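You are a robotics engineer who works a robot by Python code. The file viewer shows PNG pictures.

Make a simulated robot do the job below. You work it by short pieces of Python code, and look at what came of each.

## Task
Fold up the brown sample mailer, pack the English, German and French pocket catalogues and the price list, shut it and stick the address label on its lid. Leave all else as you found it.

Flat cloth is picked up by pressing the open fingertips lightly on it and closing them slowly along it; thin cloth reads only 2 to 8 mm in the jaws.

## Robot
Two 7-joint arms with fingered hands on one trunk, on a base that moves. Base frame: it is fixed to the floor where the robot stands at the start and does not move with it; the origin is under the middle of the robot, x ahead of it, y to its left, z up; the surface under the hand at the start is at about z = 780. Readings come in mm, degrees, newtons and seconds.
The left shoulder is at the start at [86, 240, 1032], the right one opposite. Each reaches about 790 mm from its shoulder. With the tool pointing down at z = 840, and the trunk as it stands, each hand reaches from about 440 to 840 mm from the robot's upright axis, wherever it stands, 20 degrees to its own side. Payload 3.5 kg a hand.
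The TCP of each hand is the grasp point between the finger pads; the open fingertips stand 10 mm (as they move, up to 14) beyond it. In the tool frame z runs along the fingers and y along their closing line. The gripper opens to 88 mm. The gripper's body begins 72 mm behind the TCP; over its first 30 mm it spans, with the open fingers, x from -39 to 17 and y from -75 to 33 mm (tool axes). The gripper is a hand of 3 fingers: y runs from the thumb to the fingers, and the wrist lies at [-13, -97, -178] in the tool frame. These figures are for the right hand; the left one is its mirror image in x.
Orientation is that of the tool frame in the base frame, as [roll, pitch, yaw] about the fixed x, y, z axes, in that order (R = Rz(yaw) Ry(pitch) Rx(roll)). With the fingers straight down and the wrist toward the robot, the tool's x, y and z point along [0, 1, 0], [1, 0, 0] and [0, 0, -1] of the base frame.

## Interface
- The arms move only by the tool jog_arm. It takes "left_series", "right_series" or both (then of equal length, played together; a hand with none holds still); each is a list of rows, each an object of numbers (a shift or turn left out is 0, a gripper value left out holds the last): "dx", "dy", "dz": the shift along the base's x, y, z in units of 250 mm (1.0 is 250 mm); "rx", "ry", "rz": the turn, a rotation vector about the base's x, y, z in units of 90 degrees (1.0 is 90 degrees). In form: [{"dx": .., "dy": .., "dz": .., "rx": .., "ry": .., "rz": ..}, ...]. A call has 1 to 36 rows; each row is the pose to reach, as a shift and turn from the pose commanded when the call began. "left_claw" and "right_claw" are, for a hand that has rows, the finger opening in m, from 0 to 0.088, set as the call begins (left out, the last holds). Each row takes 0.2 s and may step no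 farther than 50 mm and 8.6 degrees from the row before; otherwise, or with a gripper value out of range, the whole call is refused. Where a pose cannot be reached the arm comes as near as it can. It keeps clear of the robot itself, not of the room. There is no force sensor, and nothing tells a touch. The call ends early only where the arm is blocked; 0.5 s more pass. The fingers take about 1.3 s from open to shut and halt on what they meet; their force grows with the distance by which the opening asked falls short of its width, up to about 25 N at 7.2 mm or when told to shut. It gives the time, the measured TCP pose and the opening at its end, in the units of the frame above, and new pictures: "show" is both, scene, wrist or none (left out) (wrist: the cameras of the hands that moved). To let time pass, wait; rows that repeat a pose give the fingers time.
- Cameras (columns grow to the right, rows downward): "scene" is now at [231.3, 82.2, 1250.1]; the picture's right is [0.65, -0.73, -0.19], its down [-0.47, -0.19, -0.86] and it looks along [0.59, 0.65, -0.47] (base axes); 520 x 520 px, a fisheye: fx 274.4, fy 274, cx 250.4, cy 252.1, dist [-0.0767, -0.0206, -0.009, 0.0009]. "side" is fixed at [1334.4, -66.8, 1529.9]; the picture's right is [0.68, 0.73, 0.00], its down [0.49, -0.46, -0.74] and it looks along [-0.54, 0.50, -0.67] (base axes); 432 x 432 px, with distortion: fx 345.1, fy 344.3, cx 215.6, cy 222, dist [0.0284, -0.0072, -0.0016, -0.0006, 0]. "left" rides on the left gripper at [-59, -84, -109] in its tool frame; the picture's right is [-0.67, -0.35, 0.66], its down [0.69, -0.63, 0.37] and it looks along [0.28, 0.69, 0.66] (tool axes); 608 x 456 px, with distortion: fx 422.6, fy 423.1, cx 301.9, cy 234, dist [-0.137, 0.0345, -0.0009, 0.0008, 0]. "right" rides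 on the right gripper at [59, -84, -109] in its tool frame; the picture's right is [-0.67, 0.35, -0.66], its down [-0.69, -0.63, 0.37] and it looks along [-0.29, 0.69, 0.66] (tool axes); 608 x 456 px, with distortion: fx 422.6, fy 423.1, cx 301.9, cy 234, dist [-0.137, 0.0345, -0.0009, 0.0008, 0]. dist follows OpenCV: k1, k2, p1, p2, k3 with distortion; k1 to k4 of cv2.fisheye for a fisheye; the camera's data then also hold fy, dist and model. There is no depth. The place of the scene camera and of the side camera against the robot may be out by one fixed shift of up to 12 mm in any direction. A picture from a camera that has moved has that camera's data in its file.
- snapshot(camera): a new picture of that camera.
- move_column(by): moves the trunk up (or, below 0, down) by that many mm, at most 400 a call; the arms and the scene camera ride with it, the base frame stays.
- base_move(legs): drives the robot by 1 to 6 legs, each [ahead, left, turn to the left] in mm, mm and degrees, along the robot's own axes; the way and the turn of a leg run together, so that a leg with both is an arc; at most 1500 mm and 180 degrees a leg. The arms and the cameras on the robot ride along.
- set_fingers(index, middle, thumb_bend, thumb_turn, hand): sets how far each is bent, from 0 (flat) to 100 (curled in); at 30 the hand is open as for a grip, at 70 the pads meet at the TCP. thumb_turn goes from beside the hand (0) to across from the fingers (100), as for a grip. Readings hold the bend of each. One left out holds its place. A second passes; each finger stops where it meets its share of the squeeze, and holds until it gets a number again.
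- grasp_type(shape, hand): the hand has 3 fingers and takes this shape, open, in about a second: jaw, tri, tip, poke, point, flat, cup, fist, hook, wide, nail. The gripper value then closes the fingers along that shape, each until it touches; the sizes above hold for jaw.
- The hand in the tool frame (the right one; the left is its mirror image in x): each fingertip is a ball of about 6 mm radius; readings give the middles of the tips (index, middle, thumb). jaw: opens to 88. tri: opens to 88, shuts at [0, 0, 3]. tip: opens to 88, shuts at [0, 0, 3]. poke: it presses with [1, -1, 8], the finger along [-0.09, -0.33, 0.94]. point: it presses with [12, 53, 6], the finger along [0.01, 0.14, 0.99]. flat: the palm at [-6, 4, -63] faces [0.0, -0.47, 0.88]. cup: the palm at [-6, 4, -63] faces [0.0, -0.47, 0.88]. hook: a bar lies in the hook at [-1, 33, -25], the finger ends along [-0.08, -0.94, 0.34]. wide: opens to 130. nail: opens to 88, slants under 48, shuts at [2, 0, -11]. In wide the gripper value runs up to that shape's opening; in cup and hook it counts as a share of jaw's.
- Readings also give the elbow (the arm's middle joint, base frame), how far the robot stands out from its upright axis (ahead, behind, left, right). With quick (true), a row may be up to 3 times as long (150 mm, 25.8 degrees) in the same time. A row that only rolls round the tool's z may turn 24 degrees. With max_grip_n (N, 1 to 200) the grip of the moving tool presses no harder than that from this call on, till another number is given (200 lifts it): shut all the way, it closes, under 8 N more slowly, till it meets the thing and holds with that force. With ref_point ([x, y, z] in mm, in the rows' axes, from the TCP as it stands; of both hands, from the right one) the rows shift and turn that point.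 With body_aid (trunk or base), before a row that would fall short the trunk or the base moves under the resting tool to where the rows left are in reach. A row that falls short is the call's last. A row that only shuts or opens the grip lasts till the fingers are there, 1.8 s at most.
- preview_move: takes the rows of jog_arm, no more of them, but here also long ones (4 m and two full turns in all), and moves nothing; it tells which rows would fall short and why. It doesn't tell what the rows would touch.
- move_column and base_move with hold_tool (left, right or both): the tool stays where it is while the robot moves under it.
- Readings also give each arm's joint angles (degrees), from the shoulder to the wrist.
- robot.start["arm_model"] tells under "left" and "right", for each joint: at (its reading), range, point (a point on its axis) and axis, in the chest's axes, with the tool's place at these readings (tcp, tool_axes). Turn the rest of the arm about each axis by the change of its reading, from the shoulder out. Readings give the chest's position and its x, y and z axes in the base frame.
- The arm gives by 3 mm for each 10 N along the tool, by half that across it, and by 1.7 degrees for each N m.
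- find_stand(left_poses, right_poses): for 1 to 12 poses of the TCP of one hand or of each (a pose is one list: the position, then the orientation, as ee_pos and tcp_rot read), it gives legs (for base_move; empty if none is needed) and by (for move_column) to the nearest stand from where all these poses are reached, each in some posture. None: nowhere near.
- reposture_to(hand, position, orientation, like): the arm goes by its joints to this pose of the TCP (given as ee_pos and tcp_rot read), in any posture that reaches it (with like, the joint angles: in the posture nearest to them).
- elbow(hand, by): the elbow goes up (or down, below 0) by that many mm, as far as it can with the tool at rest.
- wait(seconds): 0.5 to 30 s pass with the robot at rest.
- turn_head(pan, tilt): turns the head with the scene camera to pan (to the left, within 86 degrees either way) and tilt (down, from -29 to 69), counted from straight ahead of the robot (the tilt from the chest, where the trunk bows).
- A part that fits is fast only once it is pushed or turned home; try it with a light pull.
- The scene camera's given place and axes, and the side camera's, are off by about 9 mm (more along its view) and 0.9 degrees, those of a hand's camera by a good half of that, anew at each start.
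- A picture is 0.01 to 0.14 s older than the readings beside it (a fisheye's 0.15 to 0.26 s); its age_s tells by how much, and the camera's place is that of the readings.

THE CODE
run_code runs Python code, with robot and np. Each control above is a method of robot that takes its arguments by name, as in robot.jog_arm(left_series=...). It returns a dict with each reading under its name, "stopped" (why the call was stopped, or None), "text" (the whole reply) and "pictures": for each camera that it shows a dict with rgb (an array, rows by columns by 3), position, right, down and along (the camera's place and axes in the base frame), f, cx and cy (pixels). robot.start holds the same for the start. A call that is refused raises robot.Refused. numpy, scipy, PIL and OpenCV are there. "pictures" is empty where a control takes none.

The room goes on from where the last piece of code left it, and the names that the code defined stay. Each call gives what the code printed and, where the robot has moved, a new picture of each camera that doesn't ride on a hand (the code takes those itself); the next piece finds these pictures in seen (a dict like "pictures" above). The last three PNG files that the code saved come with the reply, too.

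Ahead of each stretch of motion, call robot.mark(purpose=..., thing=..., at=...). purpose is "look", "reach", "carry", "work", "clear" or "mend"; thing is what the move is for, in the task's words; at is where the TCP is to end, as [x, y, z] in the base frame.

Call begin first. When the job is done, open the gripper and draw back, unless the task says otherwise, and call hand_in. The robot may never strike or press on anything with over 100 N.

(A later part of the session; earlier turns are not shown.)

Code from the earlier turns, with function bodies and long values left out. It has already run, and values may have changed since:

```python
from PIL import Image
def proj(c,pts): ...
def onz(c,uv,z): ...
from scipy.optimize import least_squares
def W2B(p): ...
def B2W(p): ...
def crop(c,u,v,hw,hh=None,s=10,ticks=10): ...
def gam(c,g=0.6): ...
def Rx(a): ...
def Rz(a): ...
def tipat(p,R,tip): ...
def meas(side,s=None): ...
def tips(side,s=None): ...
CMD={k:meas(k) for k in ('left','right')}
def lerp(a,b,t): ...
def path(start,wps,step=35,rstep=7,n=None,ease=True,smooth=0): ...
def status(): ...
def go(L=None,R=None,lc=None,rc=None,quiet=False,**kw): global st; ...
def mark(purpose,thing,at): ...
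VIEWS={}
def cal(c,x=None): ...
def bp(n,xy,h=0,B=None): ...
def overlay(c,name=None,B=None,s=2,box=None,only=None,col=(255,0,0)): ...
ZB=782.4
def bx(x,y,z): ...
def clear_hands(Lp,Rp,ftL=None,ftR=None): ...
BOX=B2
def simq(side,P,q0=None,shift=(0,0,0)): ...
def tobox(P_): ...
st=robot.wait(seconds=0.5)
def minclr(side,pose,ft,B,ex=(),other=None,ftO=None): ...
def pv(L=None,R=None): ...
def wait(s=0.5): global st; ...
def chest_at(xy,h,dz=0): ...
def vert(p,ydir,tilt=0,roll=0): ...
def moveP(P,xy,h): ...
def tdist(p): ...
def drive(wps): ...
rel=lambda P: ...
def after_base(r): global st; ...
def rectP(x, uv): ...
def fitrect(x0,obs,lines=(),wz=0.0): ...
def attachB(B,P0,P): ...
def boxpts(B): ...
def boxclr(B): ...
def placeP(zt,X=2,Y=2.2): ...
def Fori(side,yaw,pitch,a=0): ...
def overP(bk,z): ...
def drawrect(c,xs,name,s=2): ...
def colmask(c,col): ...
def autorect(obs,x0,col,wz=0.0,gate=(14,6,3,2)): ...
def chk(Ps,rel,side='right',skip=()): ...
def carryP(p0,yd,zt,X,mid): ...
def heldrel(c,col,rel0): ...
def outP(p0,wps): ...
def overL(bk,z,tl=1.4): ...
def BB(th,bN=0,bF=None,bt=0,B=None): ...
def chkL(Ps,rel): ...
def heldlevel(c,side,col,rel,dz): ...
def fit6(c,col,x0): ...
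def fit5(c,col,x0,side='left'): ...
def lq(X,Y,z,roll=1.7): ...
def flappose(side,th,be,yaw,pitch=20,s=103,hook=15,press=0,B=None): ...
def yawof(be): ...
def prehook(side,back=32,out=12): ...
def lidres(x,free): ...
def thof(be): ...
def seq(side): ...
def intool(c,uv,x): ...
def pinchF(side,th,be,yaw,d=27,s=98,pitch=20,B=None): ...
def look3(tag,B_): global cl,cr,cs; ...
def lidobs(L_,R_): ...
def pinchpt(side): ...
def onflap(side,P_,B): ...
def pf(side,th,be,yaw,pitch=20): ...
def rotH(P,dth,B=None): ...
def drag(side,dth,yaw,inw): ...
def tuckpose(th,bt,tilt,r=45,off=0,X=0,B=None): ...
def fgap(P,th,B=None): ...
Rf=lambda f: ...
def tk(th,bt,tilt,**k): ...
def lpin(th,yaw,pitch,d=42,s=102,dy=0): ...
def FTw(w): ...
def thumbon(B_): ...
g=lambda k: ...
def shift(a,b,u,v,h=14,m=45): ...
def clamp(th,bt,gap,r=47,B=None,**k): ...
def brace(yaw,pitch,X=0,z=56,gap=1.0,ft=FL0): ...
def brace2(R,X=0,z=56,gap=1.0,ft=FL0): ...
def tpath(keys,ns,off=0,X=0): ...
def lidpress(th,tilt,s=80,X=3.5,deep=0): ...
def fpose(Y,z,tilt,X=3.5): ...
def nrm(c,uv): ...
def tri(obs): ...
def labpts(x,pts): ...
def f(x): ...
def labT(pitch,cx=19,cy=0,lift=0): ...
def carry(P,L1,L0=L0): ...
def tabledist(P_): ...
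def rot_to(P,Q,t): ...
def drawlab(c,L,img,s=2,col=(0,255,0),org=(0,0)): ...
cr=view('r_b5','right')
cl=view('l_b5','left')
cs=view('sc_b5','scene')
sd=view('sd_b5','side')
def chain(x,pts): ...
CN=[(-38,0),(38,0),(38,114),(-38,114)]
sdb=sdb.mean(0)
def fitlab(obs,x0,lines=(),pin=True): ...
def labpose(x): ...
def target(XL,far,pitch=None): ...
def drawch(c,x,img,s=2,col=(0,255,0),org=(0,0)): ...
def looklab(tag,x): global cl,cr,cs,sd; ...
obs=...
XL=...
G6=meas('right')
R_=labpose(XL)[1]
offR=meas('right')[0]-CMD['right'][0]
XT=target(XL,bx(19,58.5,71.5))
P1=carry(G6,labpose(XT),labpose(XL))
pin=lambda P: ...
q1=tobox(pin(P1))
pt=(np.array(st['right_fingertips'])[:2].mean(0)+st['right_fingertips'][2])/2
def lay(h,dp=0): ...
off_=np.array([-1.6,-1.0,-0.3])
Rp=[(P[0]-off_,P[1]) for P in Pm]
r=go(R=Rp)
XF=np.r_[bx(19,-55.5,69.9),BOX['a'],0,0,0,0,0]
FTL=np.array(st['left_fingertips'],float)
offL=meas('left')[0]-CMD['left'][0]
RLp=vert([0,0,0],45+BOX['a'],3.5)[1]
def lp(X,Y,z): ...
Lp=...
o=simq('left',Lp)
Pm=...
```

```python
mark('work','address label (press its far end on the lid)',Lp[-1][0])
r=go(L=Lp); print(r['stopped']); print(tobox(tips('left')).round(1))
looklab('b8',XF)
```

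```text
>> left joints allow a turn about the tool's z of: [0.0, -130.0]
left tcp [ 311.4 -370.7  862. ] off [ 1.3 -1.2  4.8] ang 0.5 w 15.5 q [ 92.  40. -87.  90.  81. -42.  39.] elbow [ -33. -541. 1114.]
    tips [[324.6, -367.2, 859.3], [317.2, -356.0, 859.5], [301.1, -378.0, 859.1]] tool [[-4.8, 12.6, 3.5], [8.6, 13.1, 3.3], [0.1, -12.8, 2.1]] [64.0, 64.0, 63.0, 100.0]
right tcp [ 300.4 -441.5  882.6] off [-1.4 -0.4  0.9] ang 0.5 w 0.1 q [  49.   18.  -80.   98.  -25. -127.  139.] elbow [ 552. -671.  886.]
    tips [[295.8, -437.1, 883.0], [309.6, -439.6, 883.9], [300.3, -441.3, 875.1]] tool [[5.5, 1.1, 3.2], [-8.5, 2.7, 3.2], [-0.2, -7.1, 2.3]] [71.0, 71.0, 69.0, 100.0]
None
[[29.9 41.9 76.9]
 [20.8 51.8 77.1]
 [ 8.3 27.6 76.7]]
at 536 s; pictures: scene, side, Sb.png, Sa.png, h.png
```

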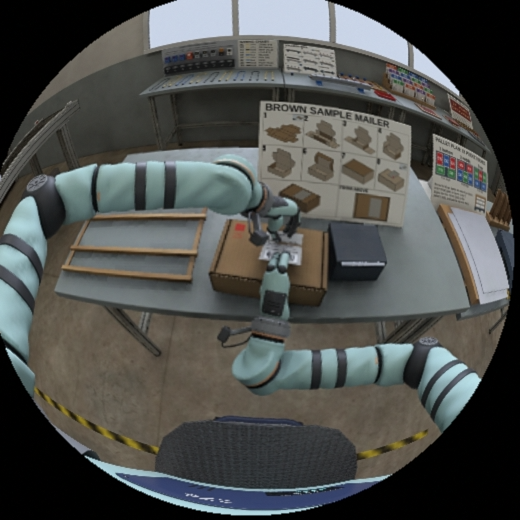

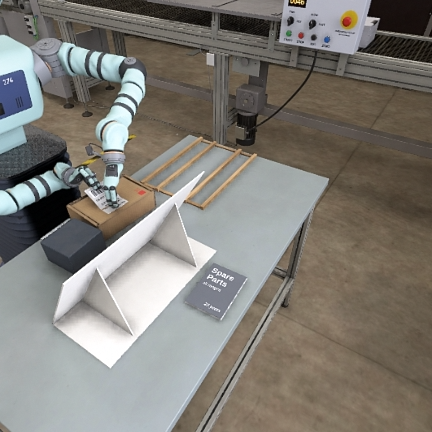

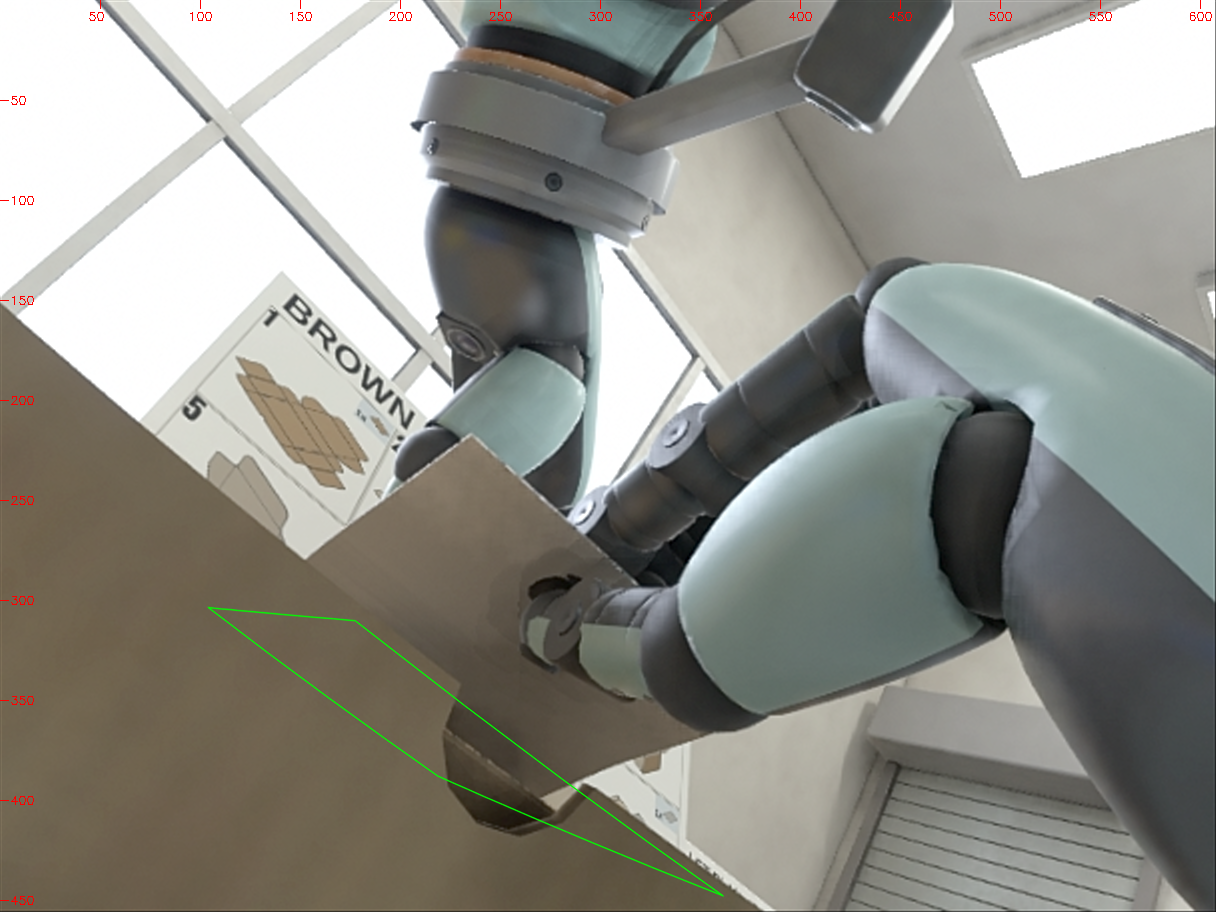

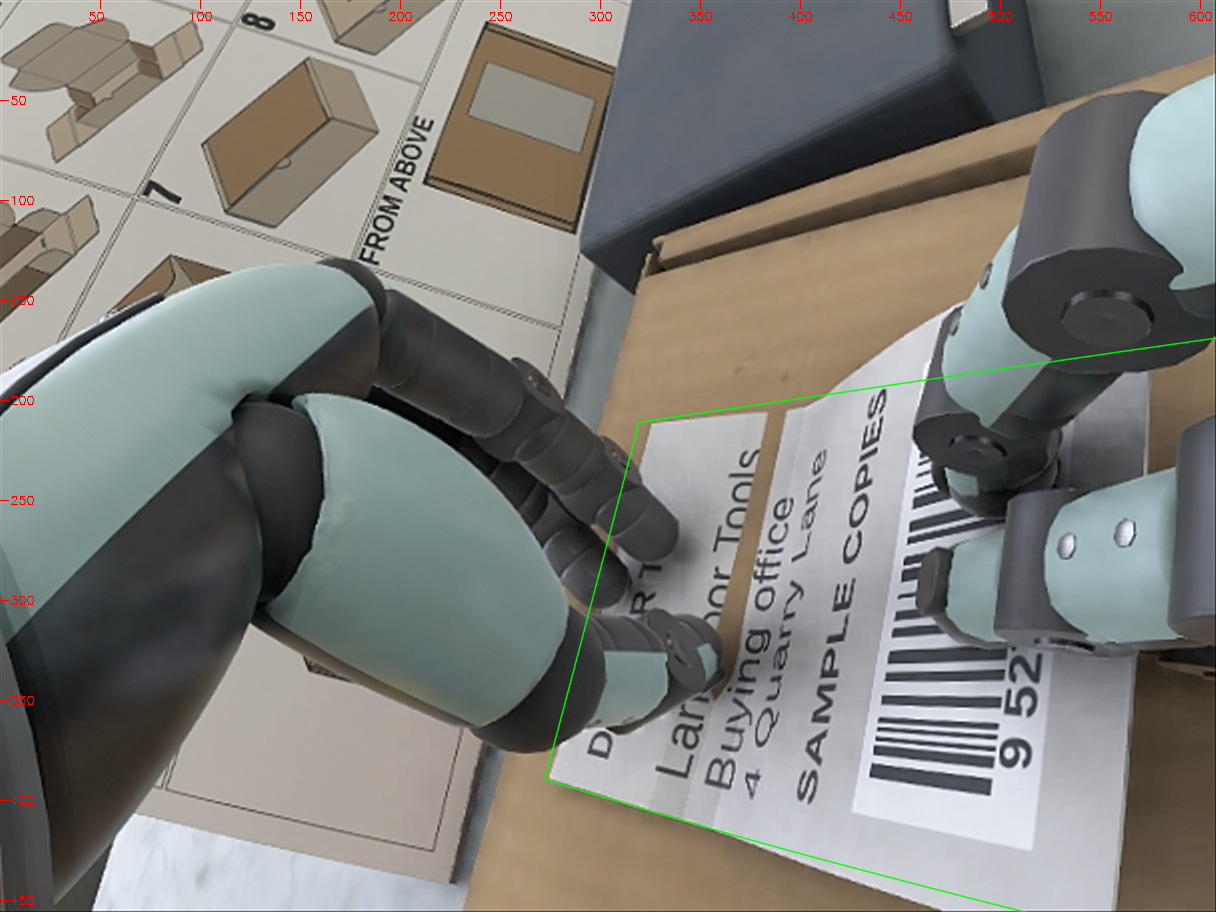

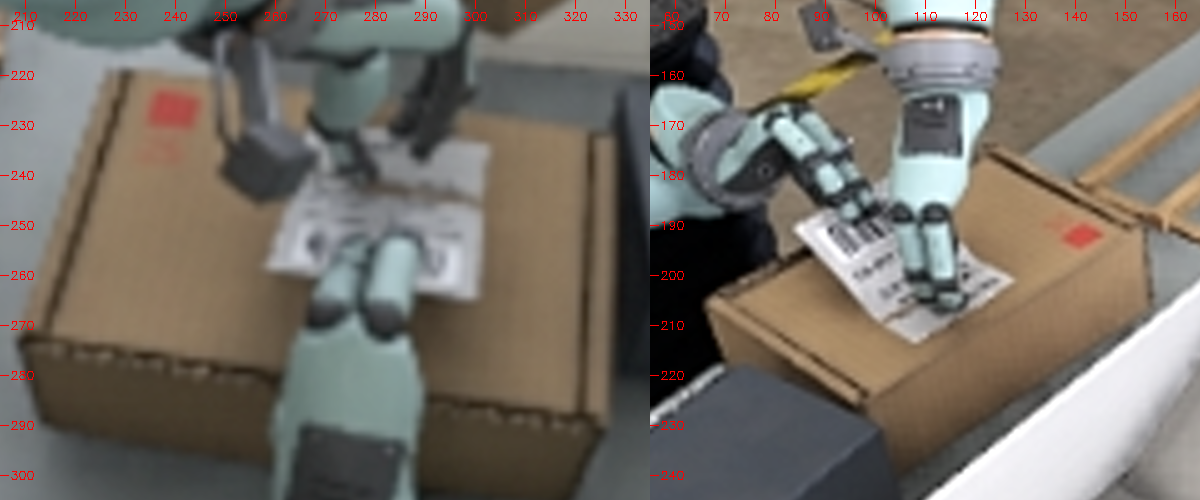

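```python
C0=CMD['right']; Ra=Rz(BOX['a'])
Rp=[C0]+[(C0[0]+Ra@d,C0[1]) for d in np.array([(0,-6,0.5),(0,-20,1),(1,-42,1),(8,-70,2),(25,-98,3),(45,-116,4),(55,-122,4)],float)]
o=simq('right',Rp)
for P,q in zip(Rp,o): print(minclr('right',P,FTw(16),BOX),clear_hands([meas('left')],[P],None,FTw(16)),q[0].round(),np.round(q[1],1))
print(pv(R=Rp))
mark('clear','address label',Rp[-1][0])
r=go(R=Rp,rc=16); print(r['stopped'])
looklab('b9',XF)
```

```text
(8.4, 'front:t2') [28.] [  49.   18.  -80.   98.  -25. -126.  139.] 0.0
(9.2, 'lid:t3') [29.] [  49.   18.  -80.   98.  -25. -127.  139.] 0.0
(8.5, 'front:t3') [31.] [  48.   17.  -81.  100.  -26. -129.  139.] 0.0
(11.5, 'front:t_tip') [35.] [  46.   17.  -82.  102.  -27. -131.  138.] 0.0
(30.3, 'front:t_tip') [50.] [  43.   17.  -84.  106.  -28. -135.  137.] 0.0
(56.4, 'front:t_tip') [70.] [  40.   19.  -86.  111.  -31. -138.  136.] 0.0
(74.0, 'front:t_tip') [91.] [  37.   22.  -88.  116.  -32. -140.  136.] 0.0
(79.8, 'front:t_tip') [101.] [  36.   23.  -89.  118.  -33. -141.  137.] 0.0
every row is in reach
  >> right joints allow a turn about the tool's z of: [60.0, -80.0]
left tcp [ 311.5 -370.2  861.8] off [ 1.3 -0.7  4.6] ang 0.5 w 12.9 q [ 92.  40. -87.  90.  81. -42.  39.] elbow [ -37. -542. 1113.]
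    tips [[324.7, -366.7, 859.1], [317.2, -355.5, 859.3], [301.3, -377.6, 857.8]] tool [[-4.8, 12.6, 3.5], [8.6, 13.1, 3.3], [0.0, -12.8, 3.2]] [64.0, 64.0, 65.0, 100.0]
right tcp [ 337.2 -571.6  885.8] off [-0.  -1.4  0.1] ang 0.5 w 16.7 q [  35.   23.  -88.  118.  -36. -139.  135.] elbow [ 589. -739.  852.]
    tips [[334.6, -563.4, 897.9], [348.2, -566.7, 898.4], [336.3, -573.3, 871.8]] tool [[4.9, 13.5, 3.8], [-9.1, 14.5, 3.1], [-0.2, -14.0, 2.1]] [62.0, 63.0, 62.0, 100.0]
None
at 540 s; pictures: scene, side, Sb.png, Sa.png, h.png
```

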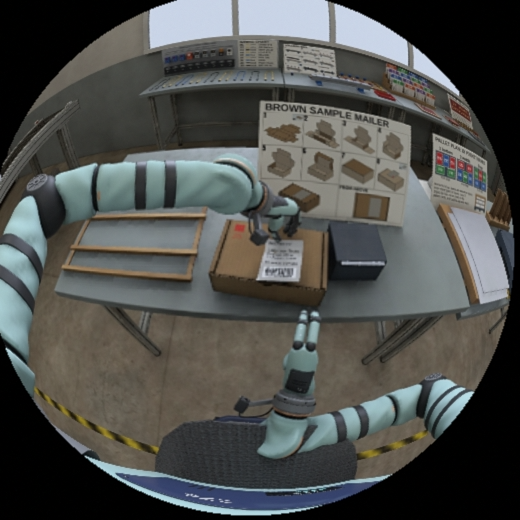

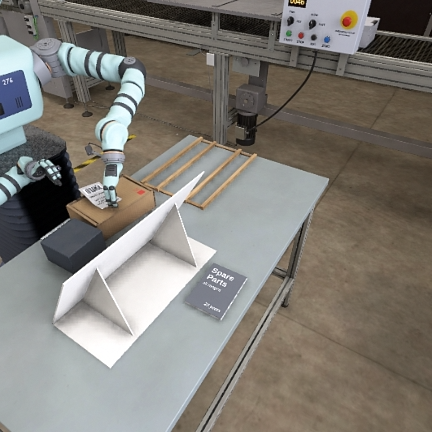

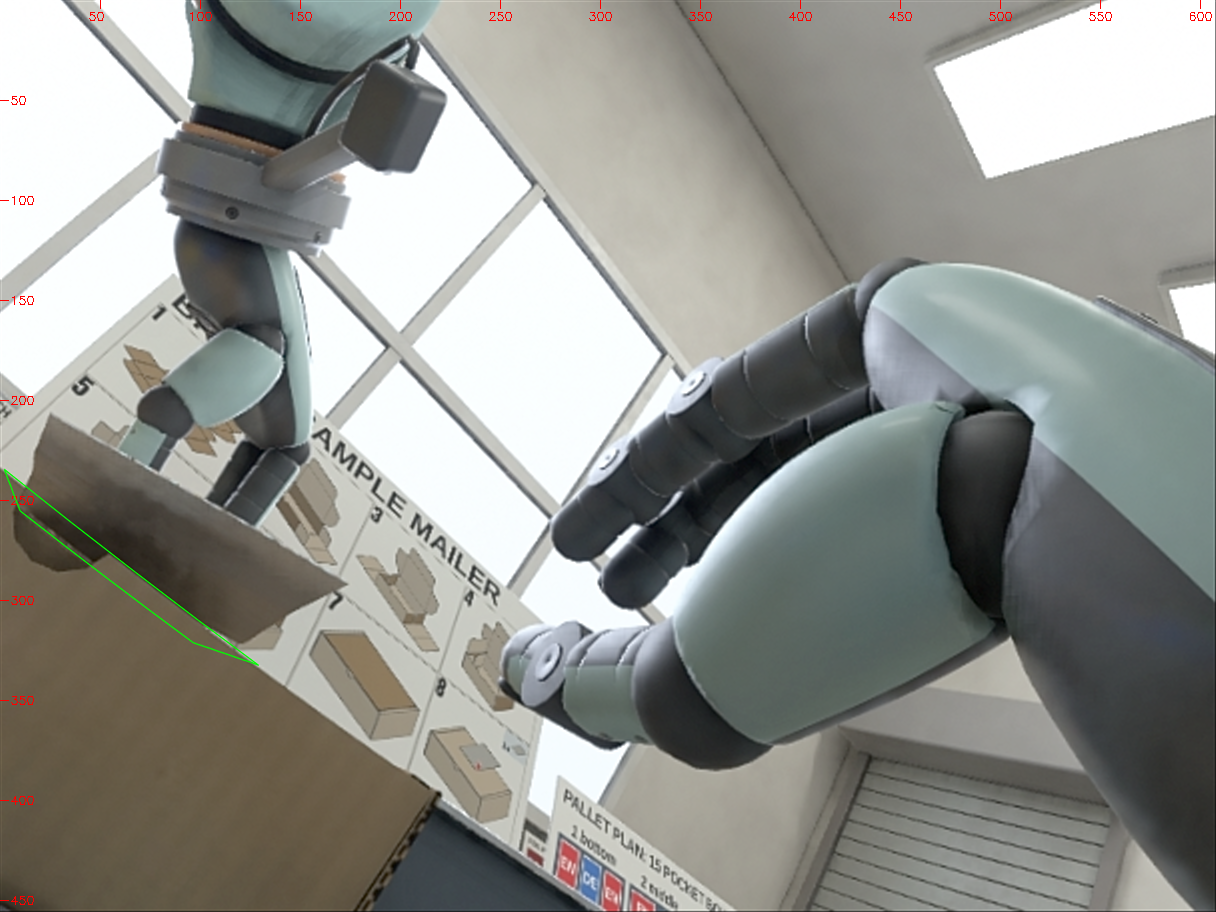

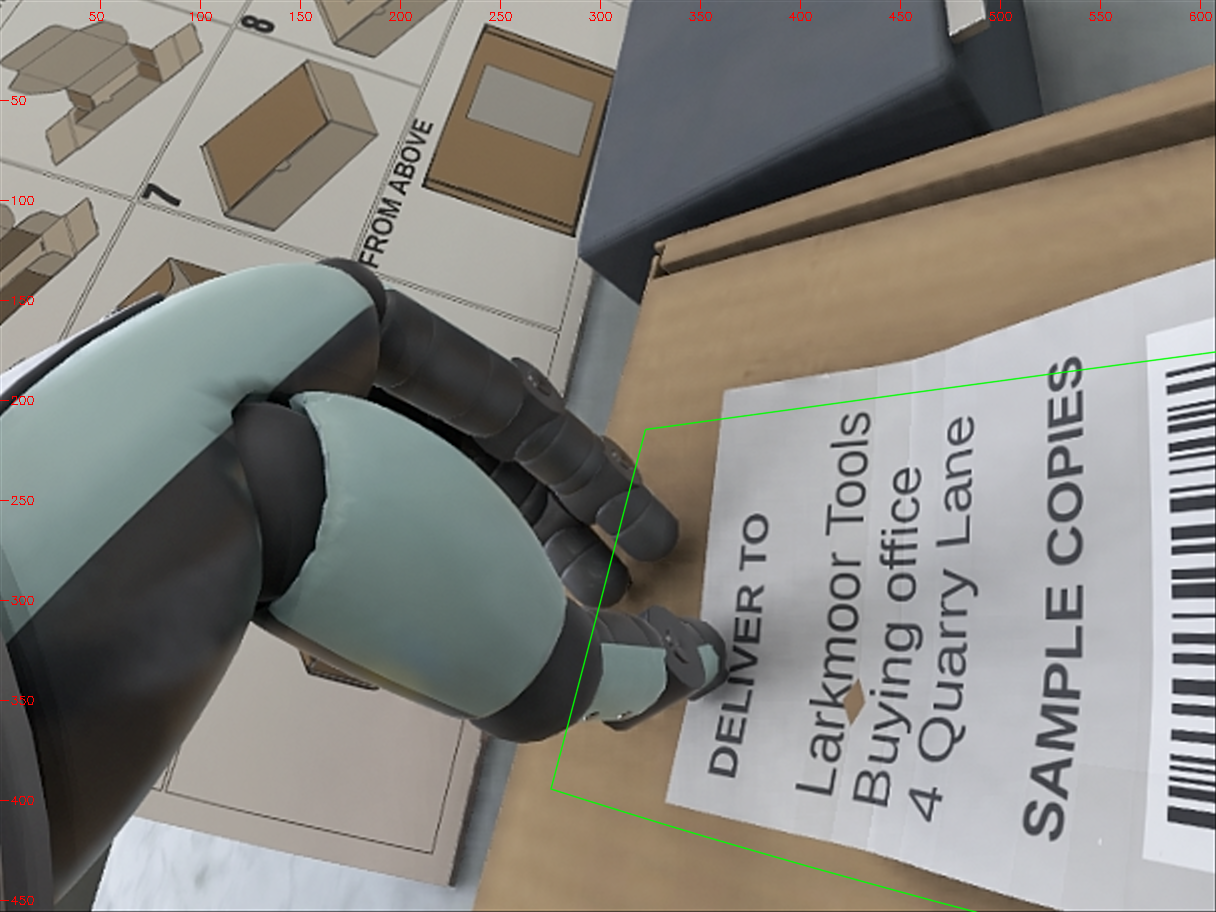

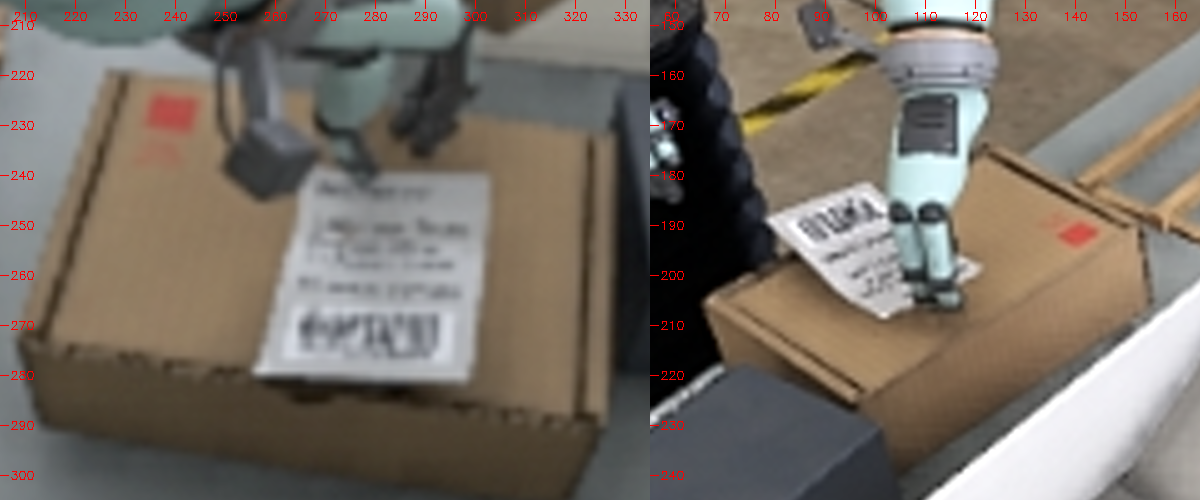

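```python
print(st['text'] if 'text' in st else '')
looklab('b10',XF)
Image.fromarray(np.hstack([crop(gam(VIEWS['r_b9'],0.6),95,265,95,70,3,20),crop(gam(cr,0.6),95,265,95,70,3,20)])).save('Sb.png')
Image.fromarray(crop(gam(cl,0.8),440,290,165,165,3,20)).save('Sa.png')
```

```text
t: 540.1
left_ee_pos: [535.0, 277.9, 861.8]
left_tcp_rot: [176.4, 0.3, 52.7]
left_gripper_width: 12.9
left_shape: wide
left_bend: [64.0, 64.0, 65.0, 100.0]
left_fingertips: [[-4.8, 12.6, 3.5], [8.6, 13.1, 3.3], [0.0, -12.8, 3.2]]
left_joint angles: [91.8, 40.4, -87.0, 89.8, 81.3, -42.0, 39.0]
left_elbow: [268.5, 560.5, 1113.4]
right_ee_pos: [350.0, 194.4, 885.8]
right_tcp_rot: [106.2, -2.9, 95.0]
right_gripper_width: 16.7
right_shape: wide
right_bend: [62.0, 63.0, 62.0, 100.0]
right_fingertips: [[4.9, 13.5, 3.8], [-9.1, 14.5, 3.1], [-0.2, -14.0, 2.1]]
right_joint angles: [35.2, 23.3, -88.4, 117.9, -36.0, -138.8, 134.9]
right_elbow: [263.3, -95.7, 852.0]
right joints allow a turn about the tool's z of: [60.0, -80.0]
trunk travel left (down, up): [-197.0, 258.0]
robot x, y, heading: [-11.4, 155.2, 14.4]
stands out: [602.0, 259.0, 389.0, 373.0]
chest position: [10.5, 163.1, 1117.7]
chest axes: [[0.9538, 0.243, -0.1768], [-0.2469, 0.969, -0.0001], [0.1713, 0.0438, 0.9843]]
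head pan, tilt: [5.0, 42.0]
at 540 s; pictures: h.png, Sb.png, Sa.png
```

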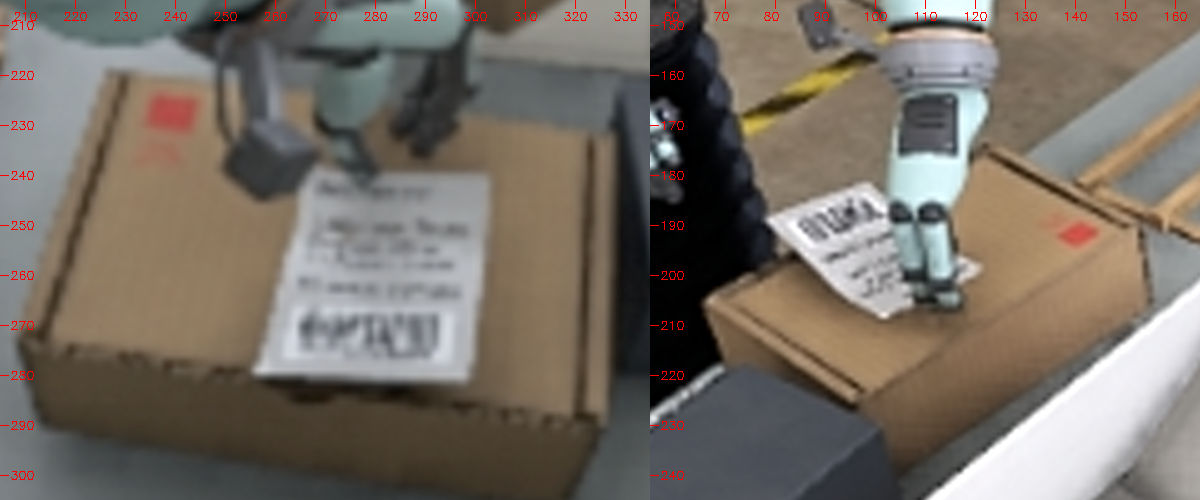

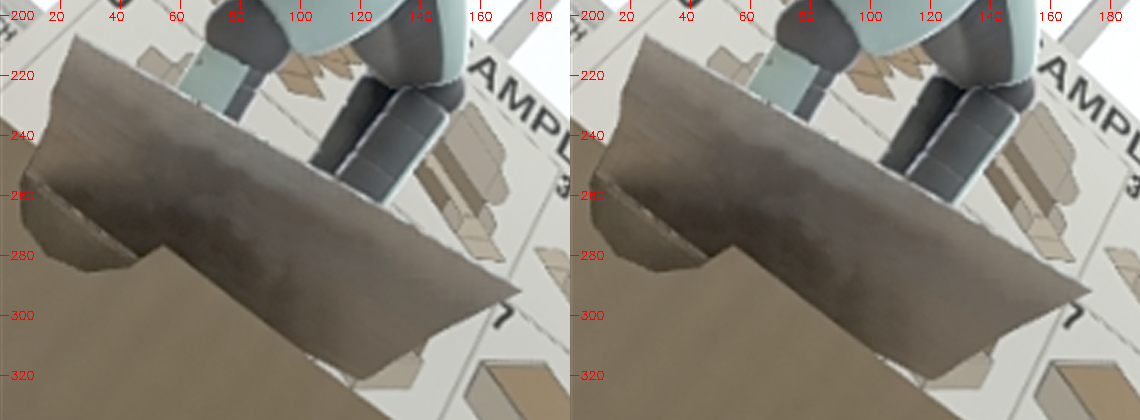

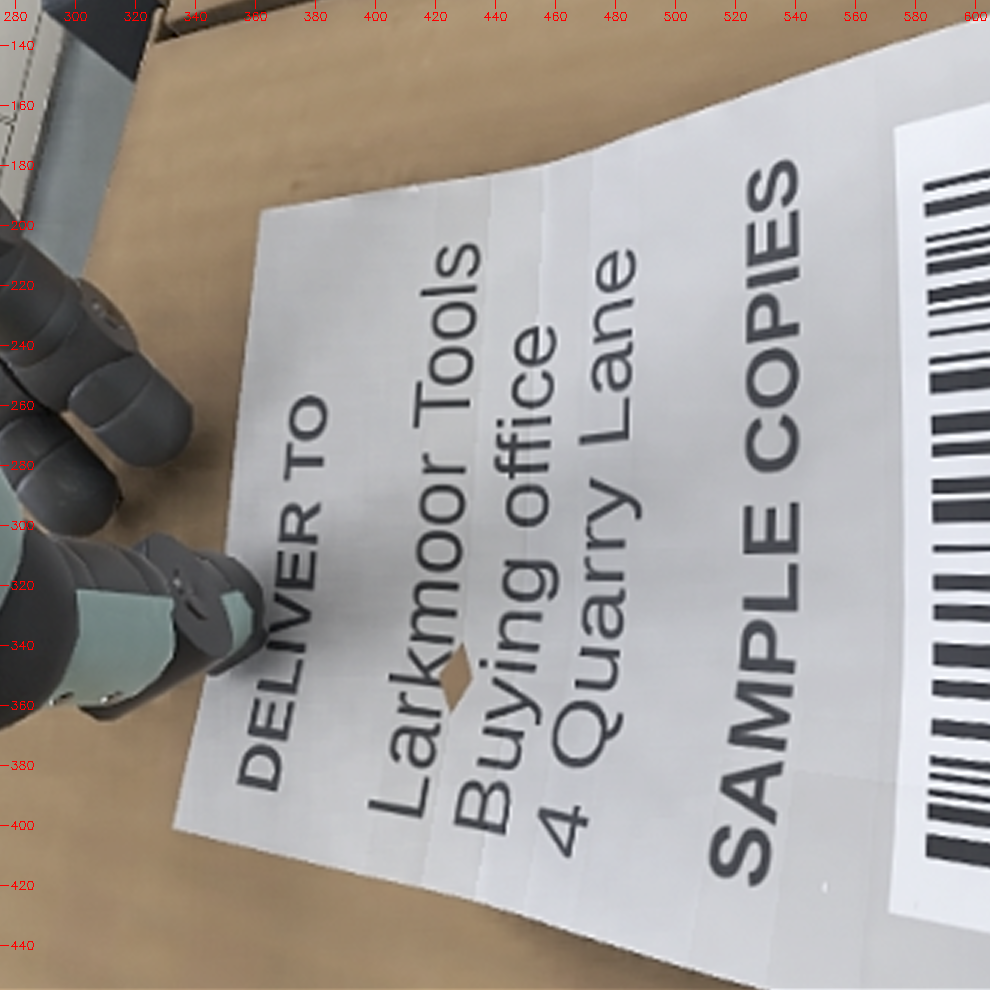

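```python
for k in ('r_b1','r_b2','r_b3','r_b4','r_b5','r_b6','r_b7','r_b8','r_b9'): print(k,VIEWS[k]['st']['t'],VIEWS[k]['st']['right_fingertips'])
for nm,uv in (('far right',(361.5,195)),('far left',(332.5,401)),('kink right',(460,178)),('kink left',(435,426))): print(nm,tobox(B2W(onz(cal(cl),np.array(uv,float),ZB+69.2))).round(1))
print('near left',[tobox(np.array(tri([(cr,(25,207)),(sd,np.array((98,181.5))-sdb),(cs,np.array((255.5,280.3))-[-1,2.7])])[0])).round(1)])
print('near right',[tobox(np.array(tri([(cr,(174,292)),(sd,np.array((78,188))-sdb),(cs,np.array((299,281))-[-1,2.7])])[0])).round(1)])
Image.fromarray(np.hstack([crop(gam(cs,0.8),280,260,30,30,10,10),crop(sd,100,198,30,30,10,10)])).save('h.png')
```

```text
r_b1 525.5 [[4.9, 22.6, 3.8], [-8.7, 21.0, 3.1], [-0.7, -23.7, 2.0]]
r_b2 526.7 [[4.4, 7.9, 4.1], [-9.3, 10.4, 3.0], [-0.1, -13.9, 2.3]]
r_b3 527.9 [[5.2, 2.0, 3.1], [-9.7, 3.3, 3.2], [0.6, -5.8, 1.9]]
r_b4 529.3 [[4.7, 0.3, 2.9], [-10.1, 2.7, 2.5], [0.6, -5.8, 1.9]]
r_b5 530.5 [[4.5, -0.8, 2.4], [-8.8, 3.7, 4.4], [-1.1, -7.8, 2.4]]
r_b6 532.6 [[5.5, 1.1, 3.2], [-8.5, 2.7, 3.2], [-0.2, -7.1, 2.3]]
r_b7 534.1 [[5.5, 1.1, 3.2], [-8.5, 2.7, 3.2], [-0.2, -7.1, 2.3]]
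r_b8 536.3 [[5.5, 1.1, 3.2], [-8.5, 2.7, 3.2], [-0.2, -7.1, 2.3]]
r_b9 540.1 [[4.9, 13.5, 3.8], [-9.1, 14.5, 3.1], [-0.2, -14.0, 2.1]]
far right [64.1 39.6 69.2]
far left [-15.6  30.9  69.2]
kink right [64.4 -3.  69.2]
kink left [-15.   -7.1  69.2]
near left [array([-18.3, -80.7,  81.2])]
near right [array([ 56.7, -78.8,  96.1])]
at 540 s; pictures: h.png
```

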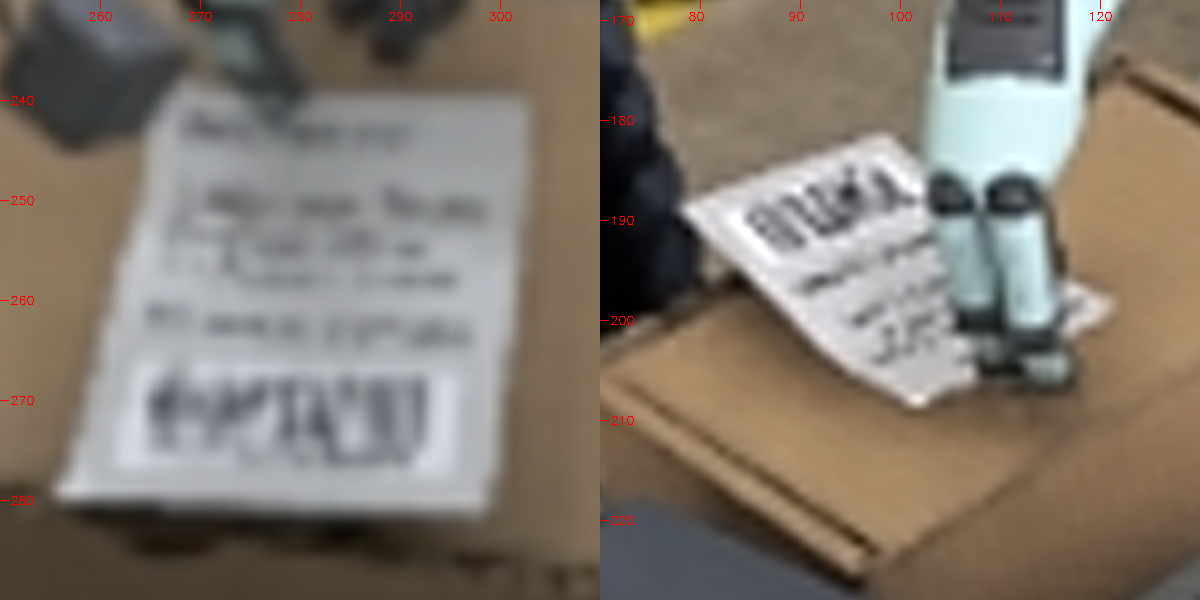

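```python
def triw(obs):
    def f(p): return np.concatenate([w*(proj(cal(c),W2B(p))-uv) for c,uv,w in obs])
    s=least_squares(f,bx(19,0,75)); return tobox(s.x).round(1),s.fun.round(1)
scb2=np.array([-1,2.7])
print('far right',triw([(cl,(361.5,195),0.3),(sd,np.array((101,208.7))-sdb,1),(cs,np.array((302.7,239.5))-scb2,0.7)]))
print('far left',triw([(cl,(332.5,401),0.3),(sd,np.array((121.5,198))-sdb,1)]))
print('near left',triw([(cr,(25,207),0.3),(sd,np.array((98.3,181.3))-sdb,1),(cs,np.array((255.3,280))-scb2,0.7)]))
print('near right',triw([(cr,(174,292),0.3),(sd,np.array((78,188.3))-sdb,1),(cs,np.array((299,281.7))-scb2,0.7)]))
# check of the same method on the box's corners
for nm,f_,uvs in (('front top right',('front',(108.2,-140.5),-1),None),('front top left',('front',(-108.2,-140.5),-1),None),('back top right',('back',(108.2,141.3),-1),None),('back top left',('back',(-108.2,141.3),-1),None)):
    P_=W2B(bp(*f_)); print(nm,(proj(cal(sd),P_)+sdb).round(1),(proj(cal(cs),P_)+scb2).round(1),proj(cal(cr),P_).round(1),proj(cal(cl),P_).round(1))
Image.fromarray(overlay(gam(cr,0.6),None,BOX,s=4,box=(0,180,260,456),only=['front','lid','outF'])).save('Sb.png')
Image.fromarray(np.hstack([crop(gam(cs,0.8),270,260,65,50,5,10),crop(sd,110,198,55,50,5,10)])).save('h.png')
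```

```text
far right (array([59.8, 34. , 75.8]), array([-0.3, -0. , -0.3,  0.1, -0.2,  0.4]))
far left (array([-16. ,  32.6,  67.5]), array([-0.2,  0.3, -0.8,  0.5]))
near left (array([-17.9, -80.4,  82.4]), array([-0.5, -0. , -0.9, -0.3,  0.5, -0.6]))
near right (array([ 57.1, -79.6,  95.5]), array([-0.2,  0.1, -1.3,  0.3, -0.8, -0.6]))
front top right [ 66.  204.3] [322.8 289.3] [214.3 394.6] [702.6  11.2]
front top left [121.3 173.2] [210.3 272.9] [-10000. -10000.] [-10000. -10000.]
back top right [ 96.2 224.6] [324.4 232. ] [144.4 358.5] [326.3 126.9]
back top left [151.2 189.3] [228.  219.1] [-97.2 173.1] [189.3 620.3]
at 540 s; pictures: Sb.png, h.png
```

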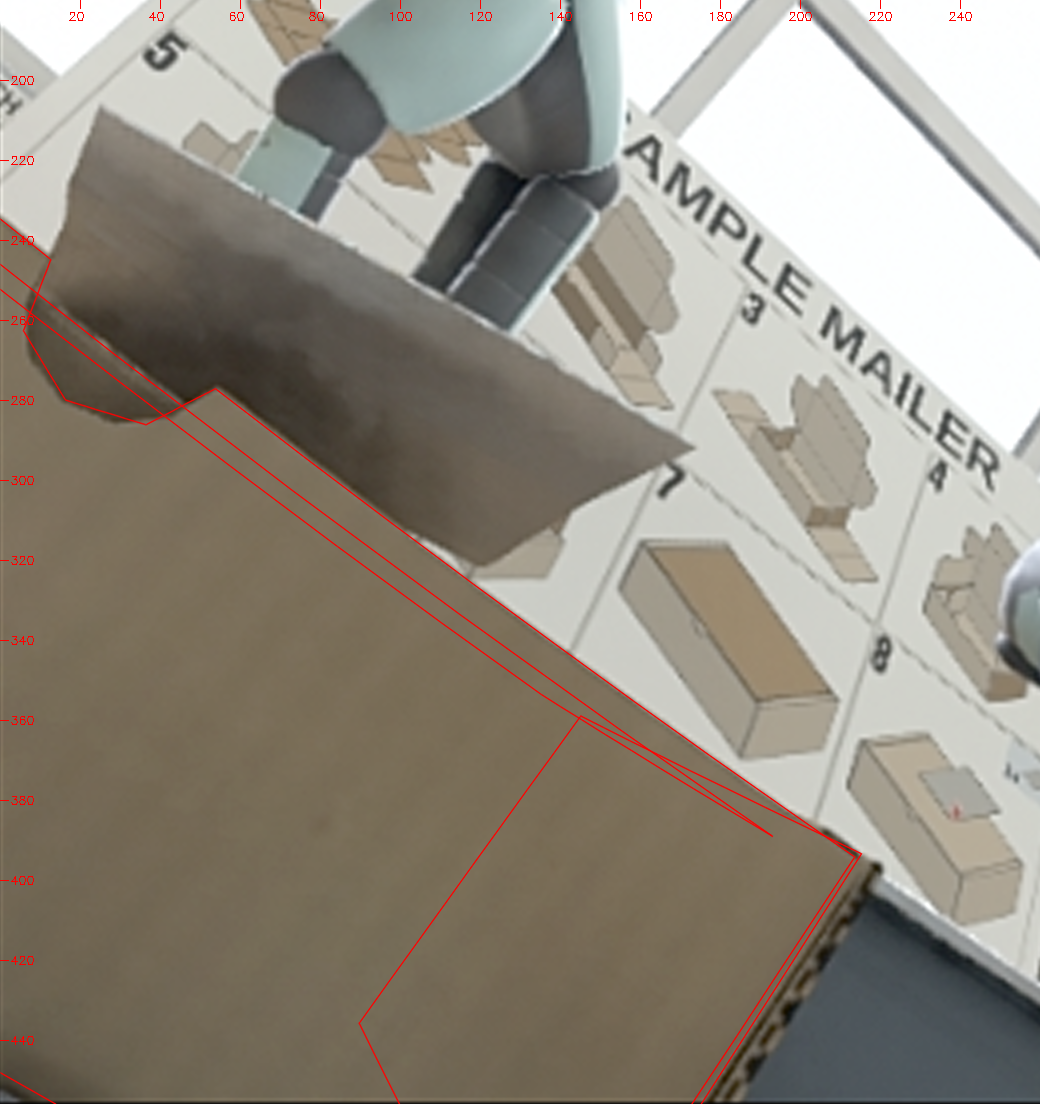

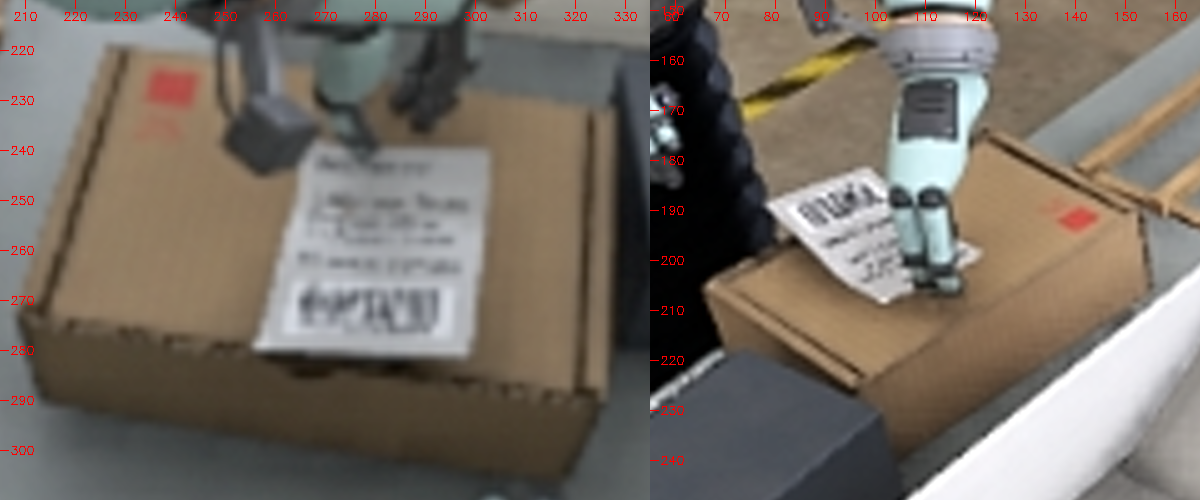

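```python
r=wait(1.5); status()
looklab('b11',XF)
```

```text
left tcp [ 312.  -370.3  861.7] off [ 1.9 -0.7  4.5] ang 0.6 w 16.3 q [ 92.  40. -87.  90.  81. -42.  39.] elbow [ -37. -542. 1113.]
    tips [[325.2, -366.8, 859.0], [317.8, -355.6, 859.2], [301.0, -378.2, 859.0]] tool [[-4.8, 12.6, 3.5], [8.6, 13.1, 3.3], [0.0, -13.7, 1.9]] [64.0, 64.0, 62.0, 100.0]
right tcp [ 337.4 -571.4  885.9] off [ 0.1 -1.2  0.2] ang 0.4 w 16.7 q [  35.   23.  -88.  118.  -36. -139.  135.] elbow [ 589. -739.  852.]
    tips [[334.7, -563.2, 898.0], [348.4, -566.5, 898.5], [336.5, -573.2, 871.9]] tool [[4.9, 13.5, 3.8], [-9.1, 14.5, 3.1], [-0.2, -14.0, 2.1]] [62.0, 63.0, 62.0, 100.0]
at 542 s; pictures: scene, side, Sb.png, Sa.png, h.png
```

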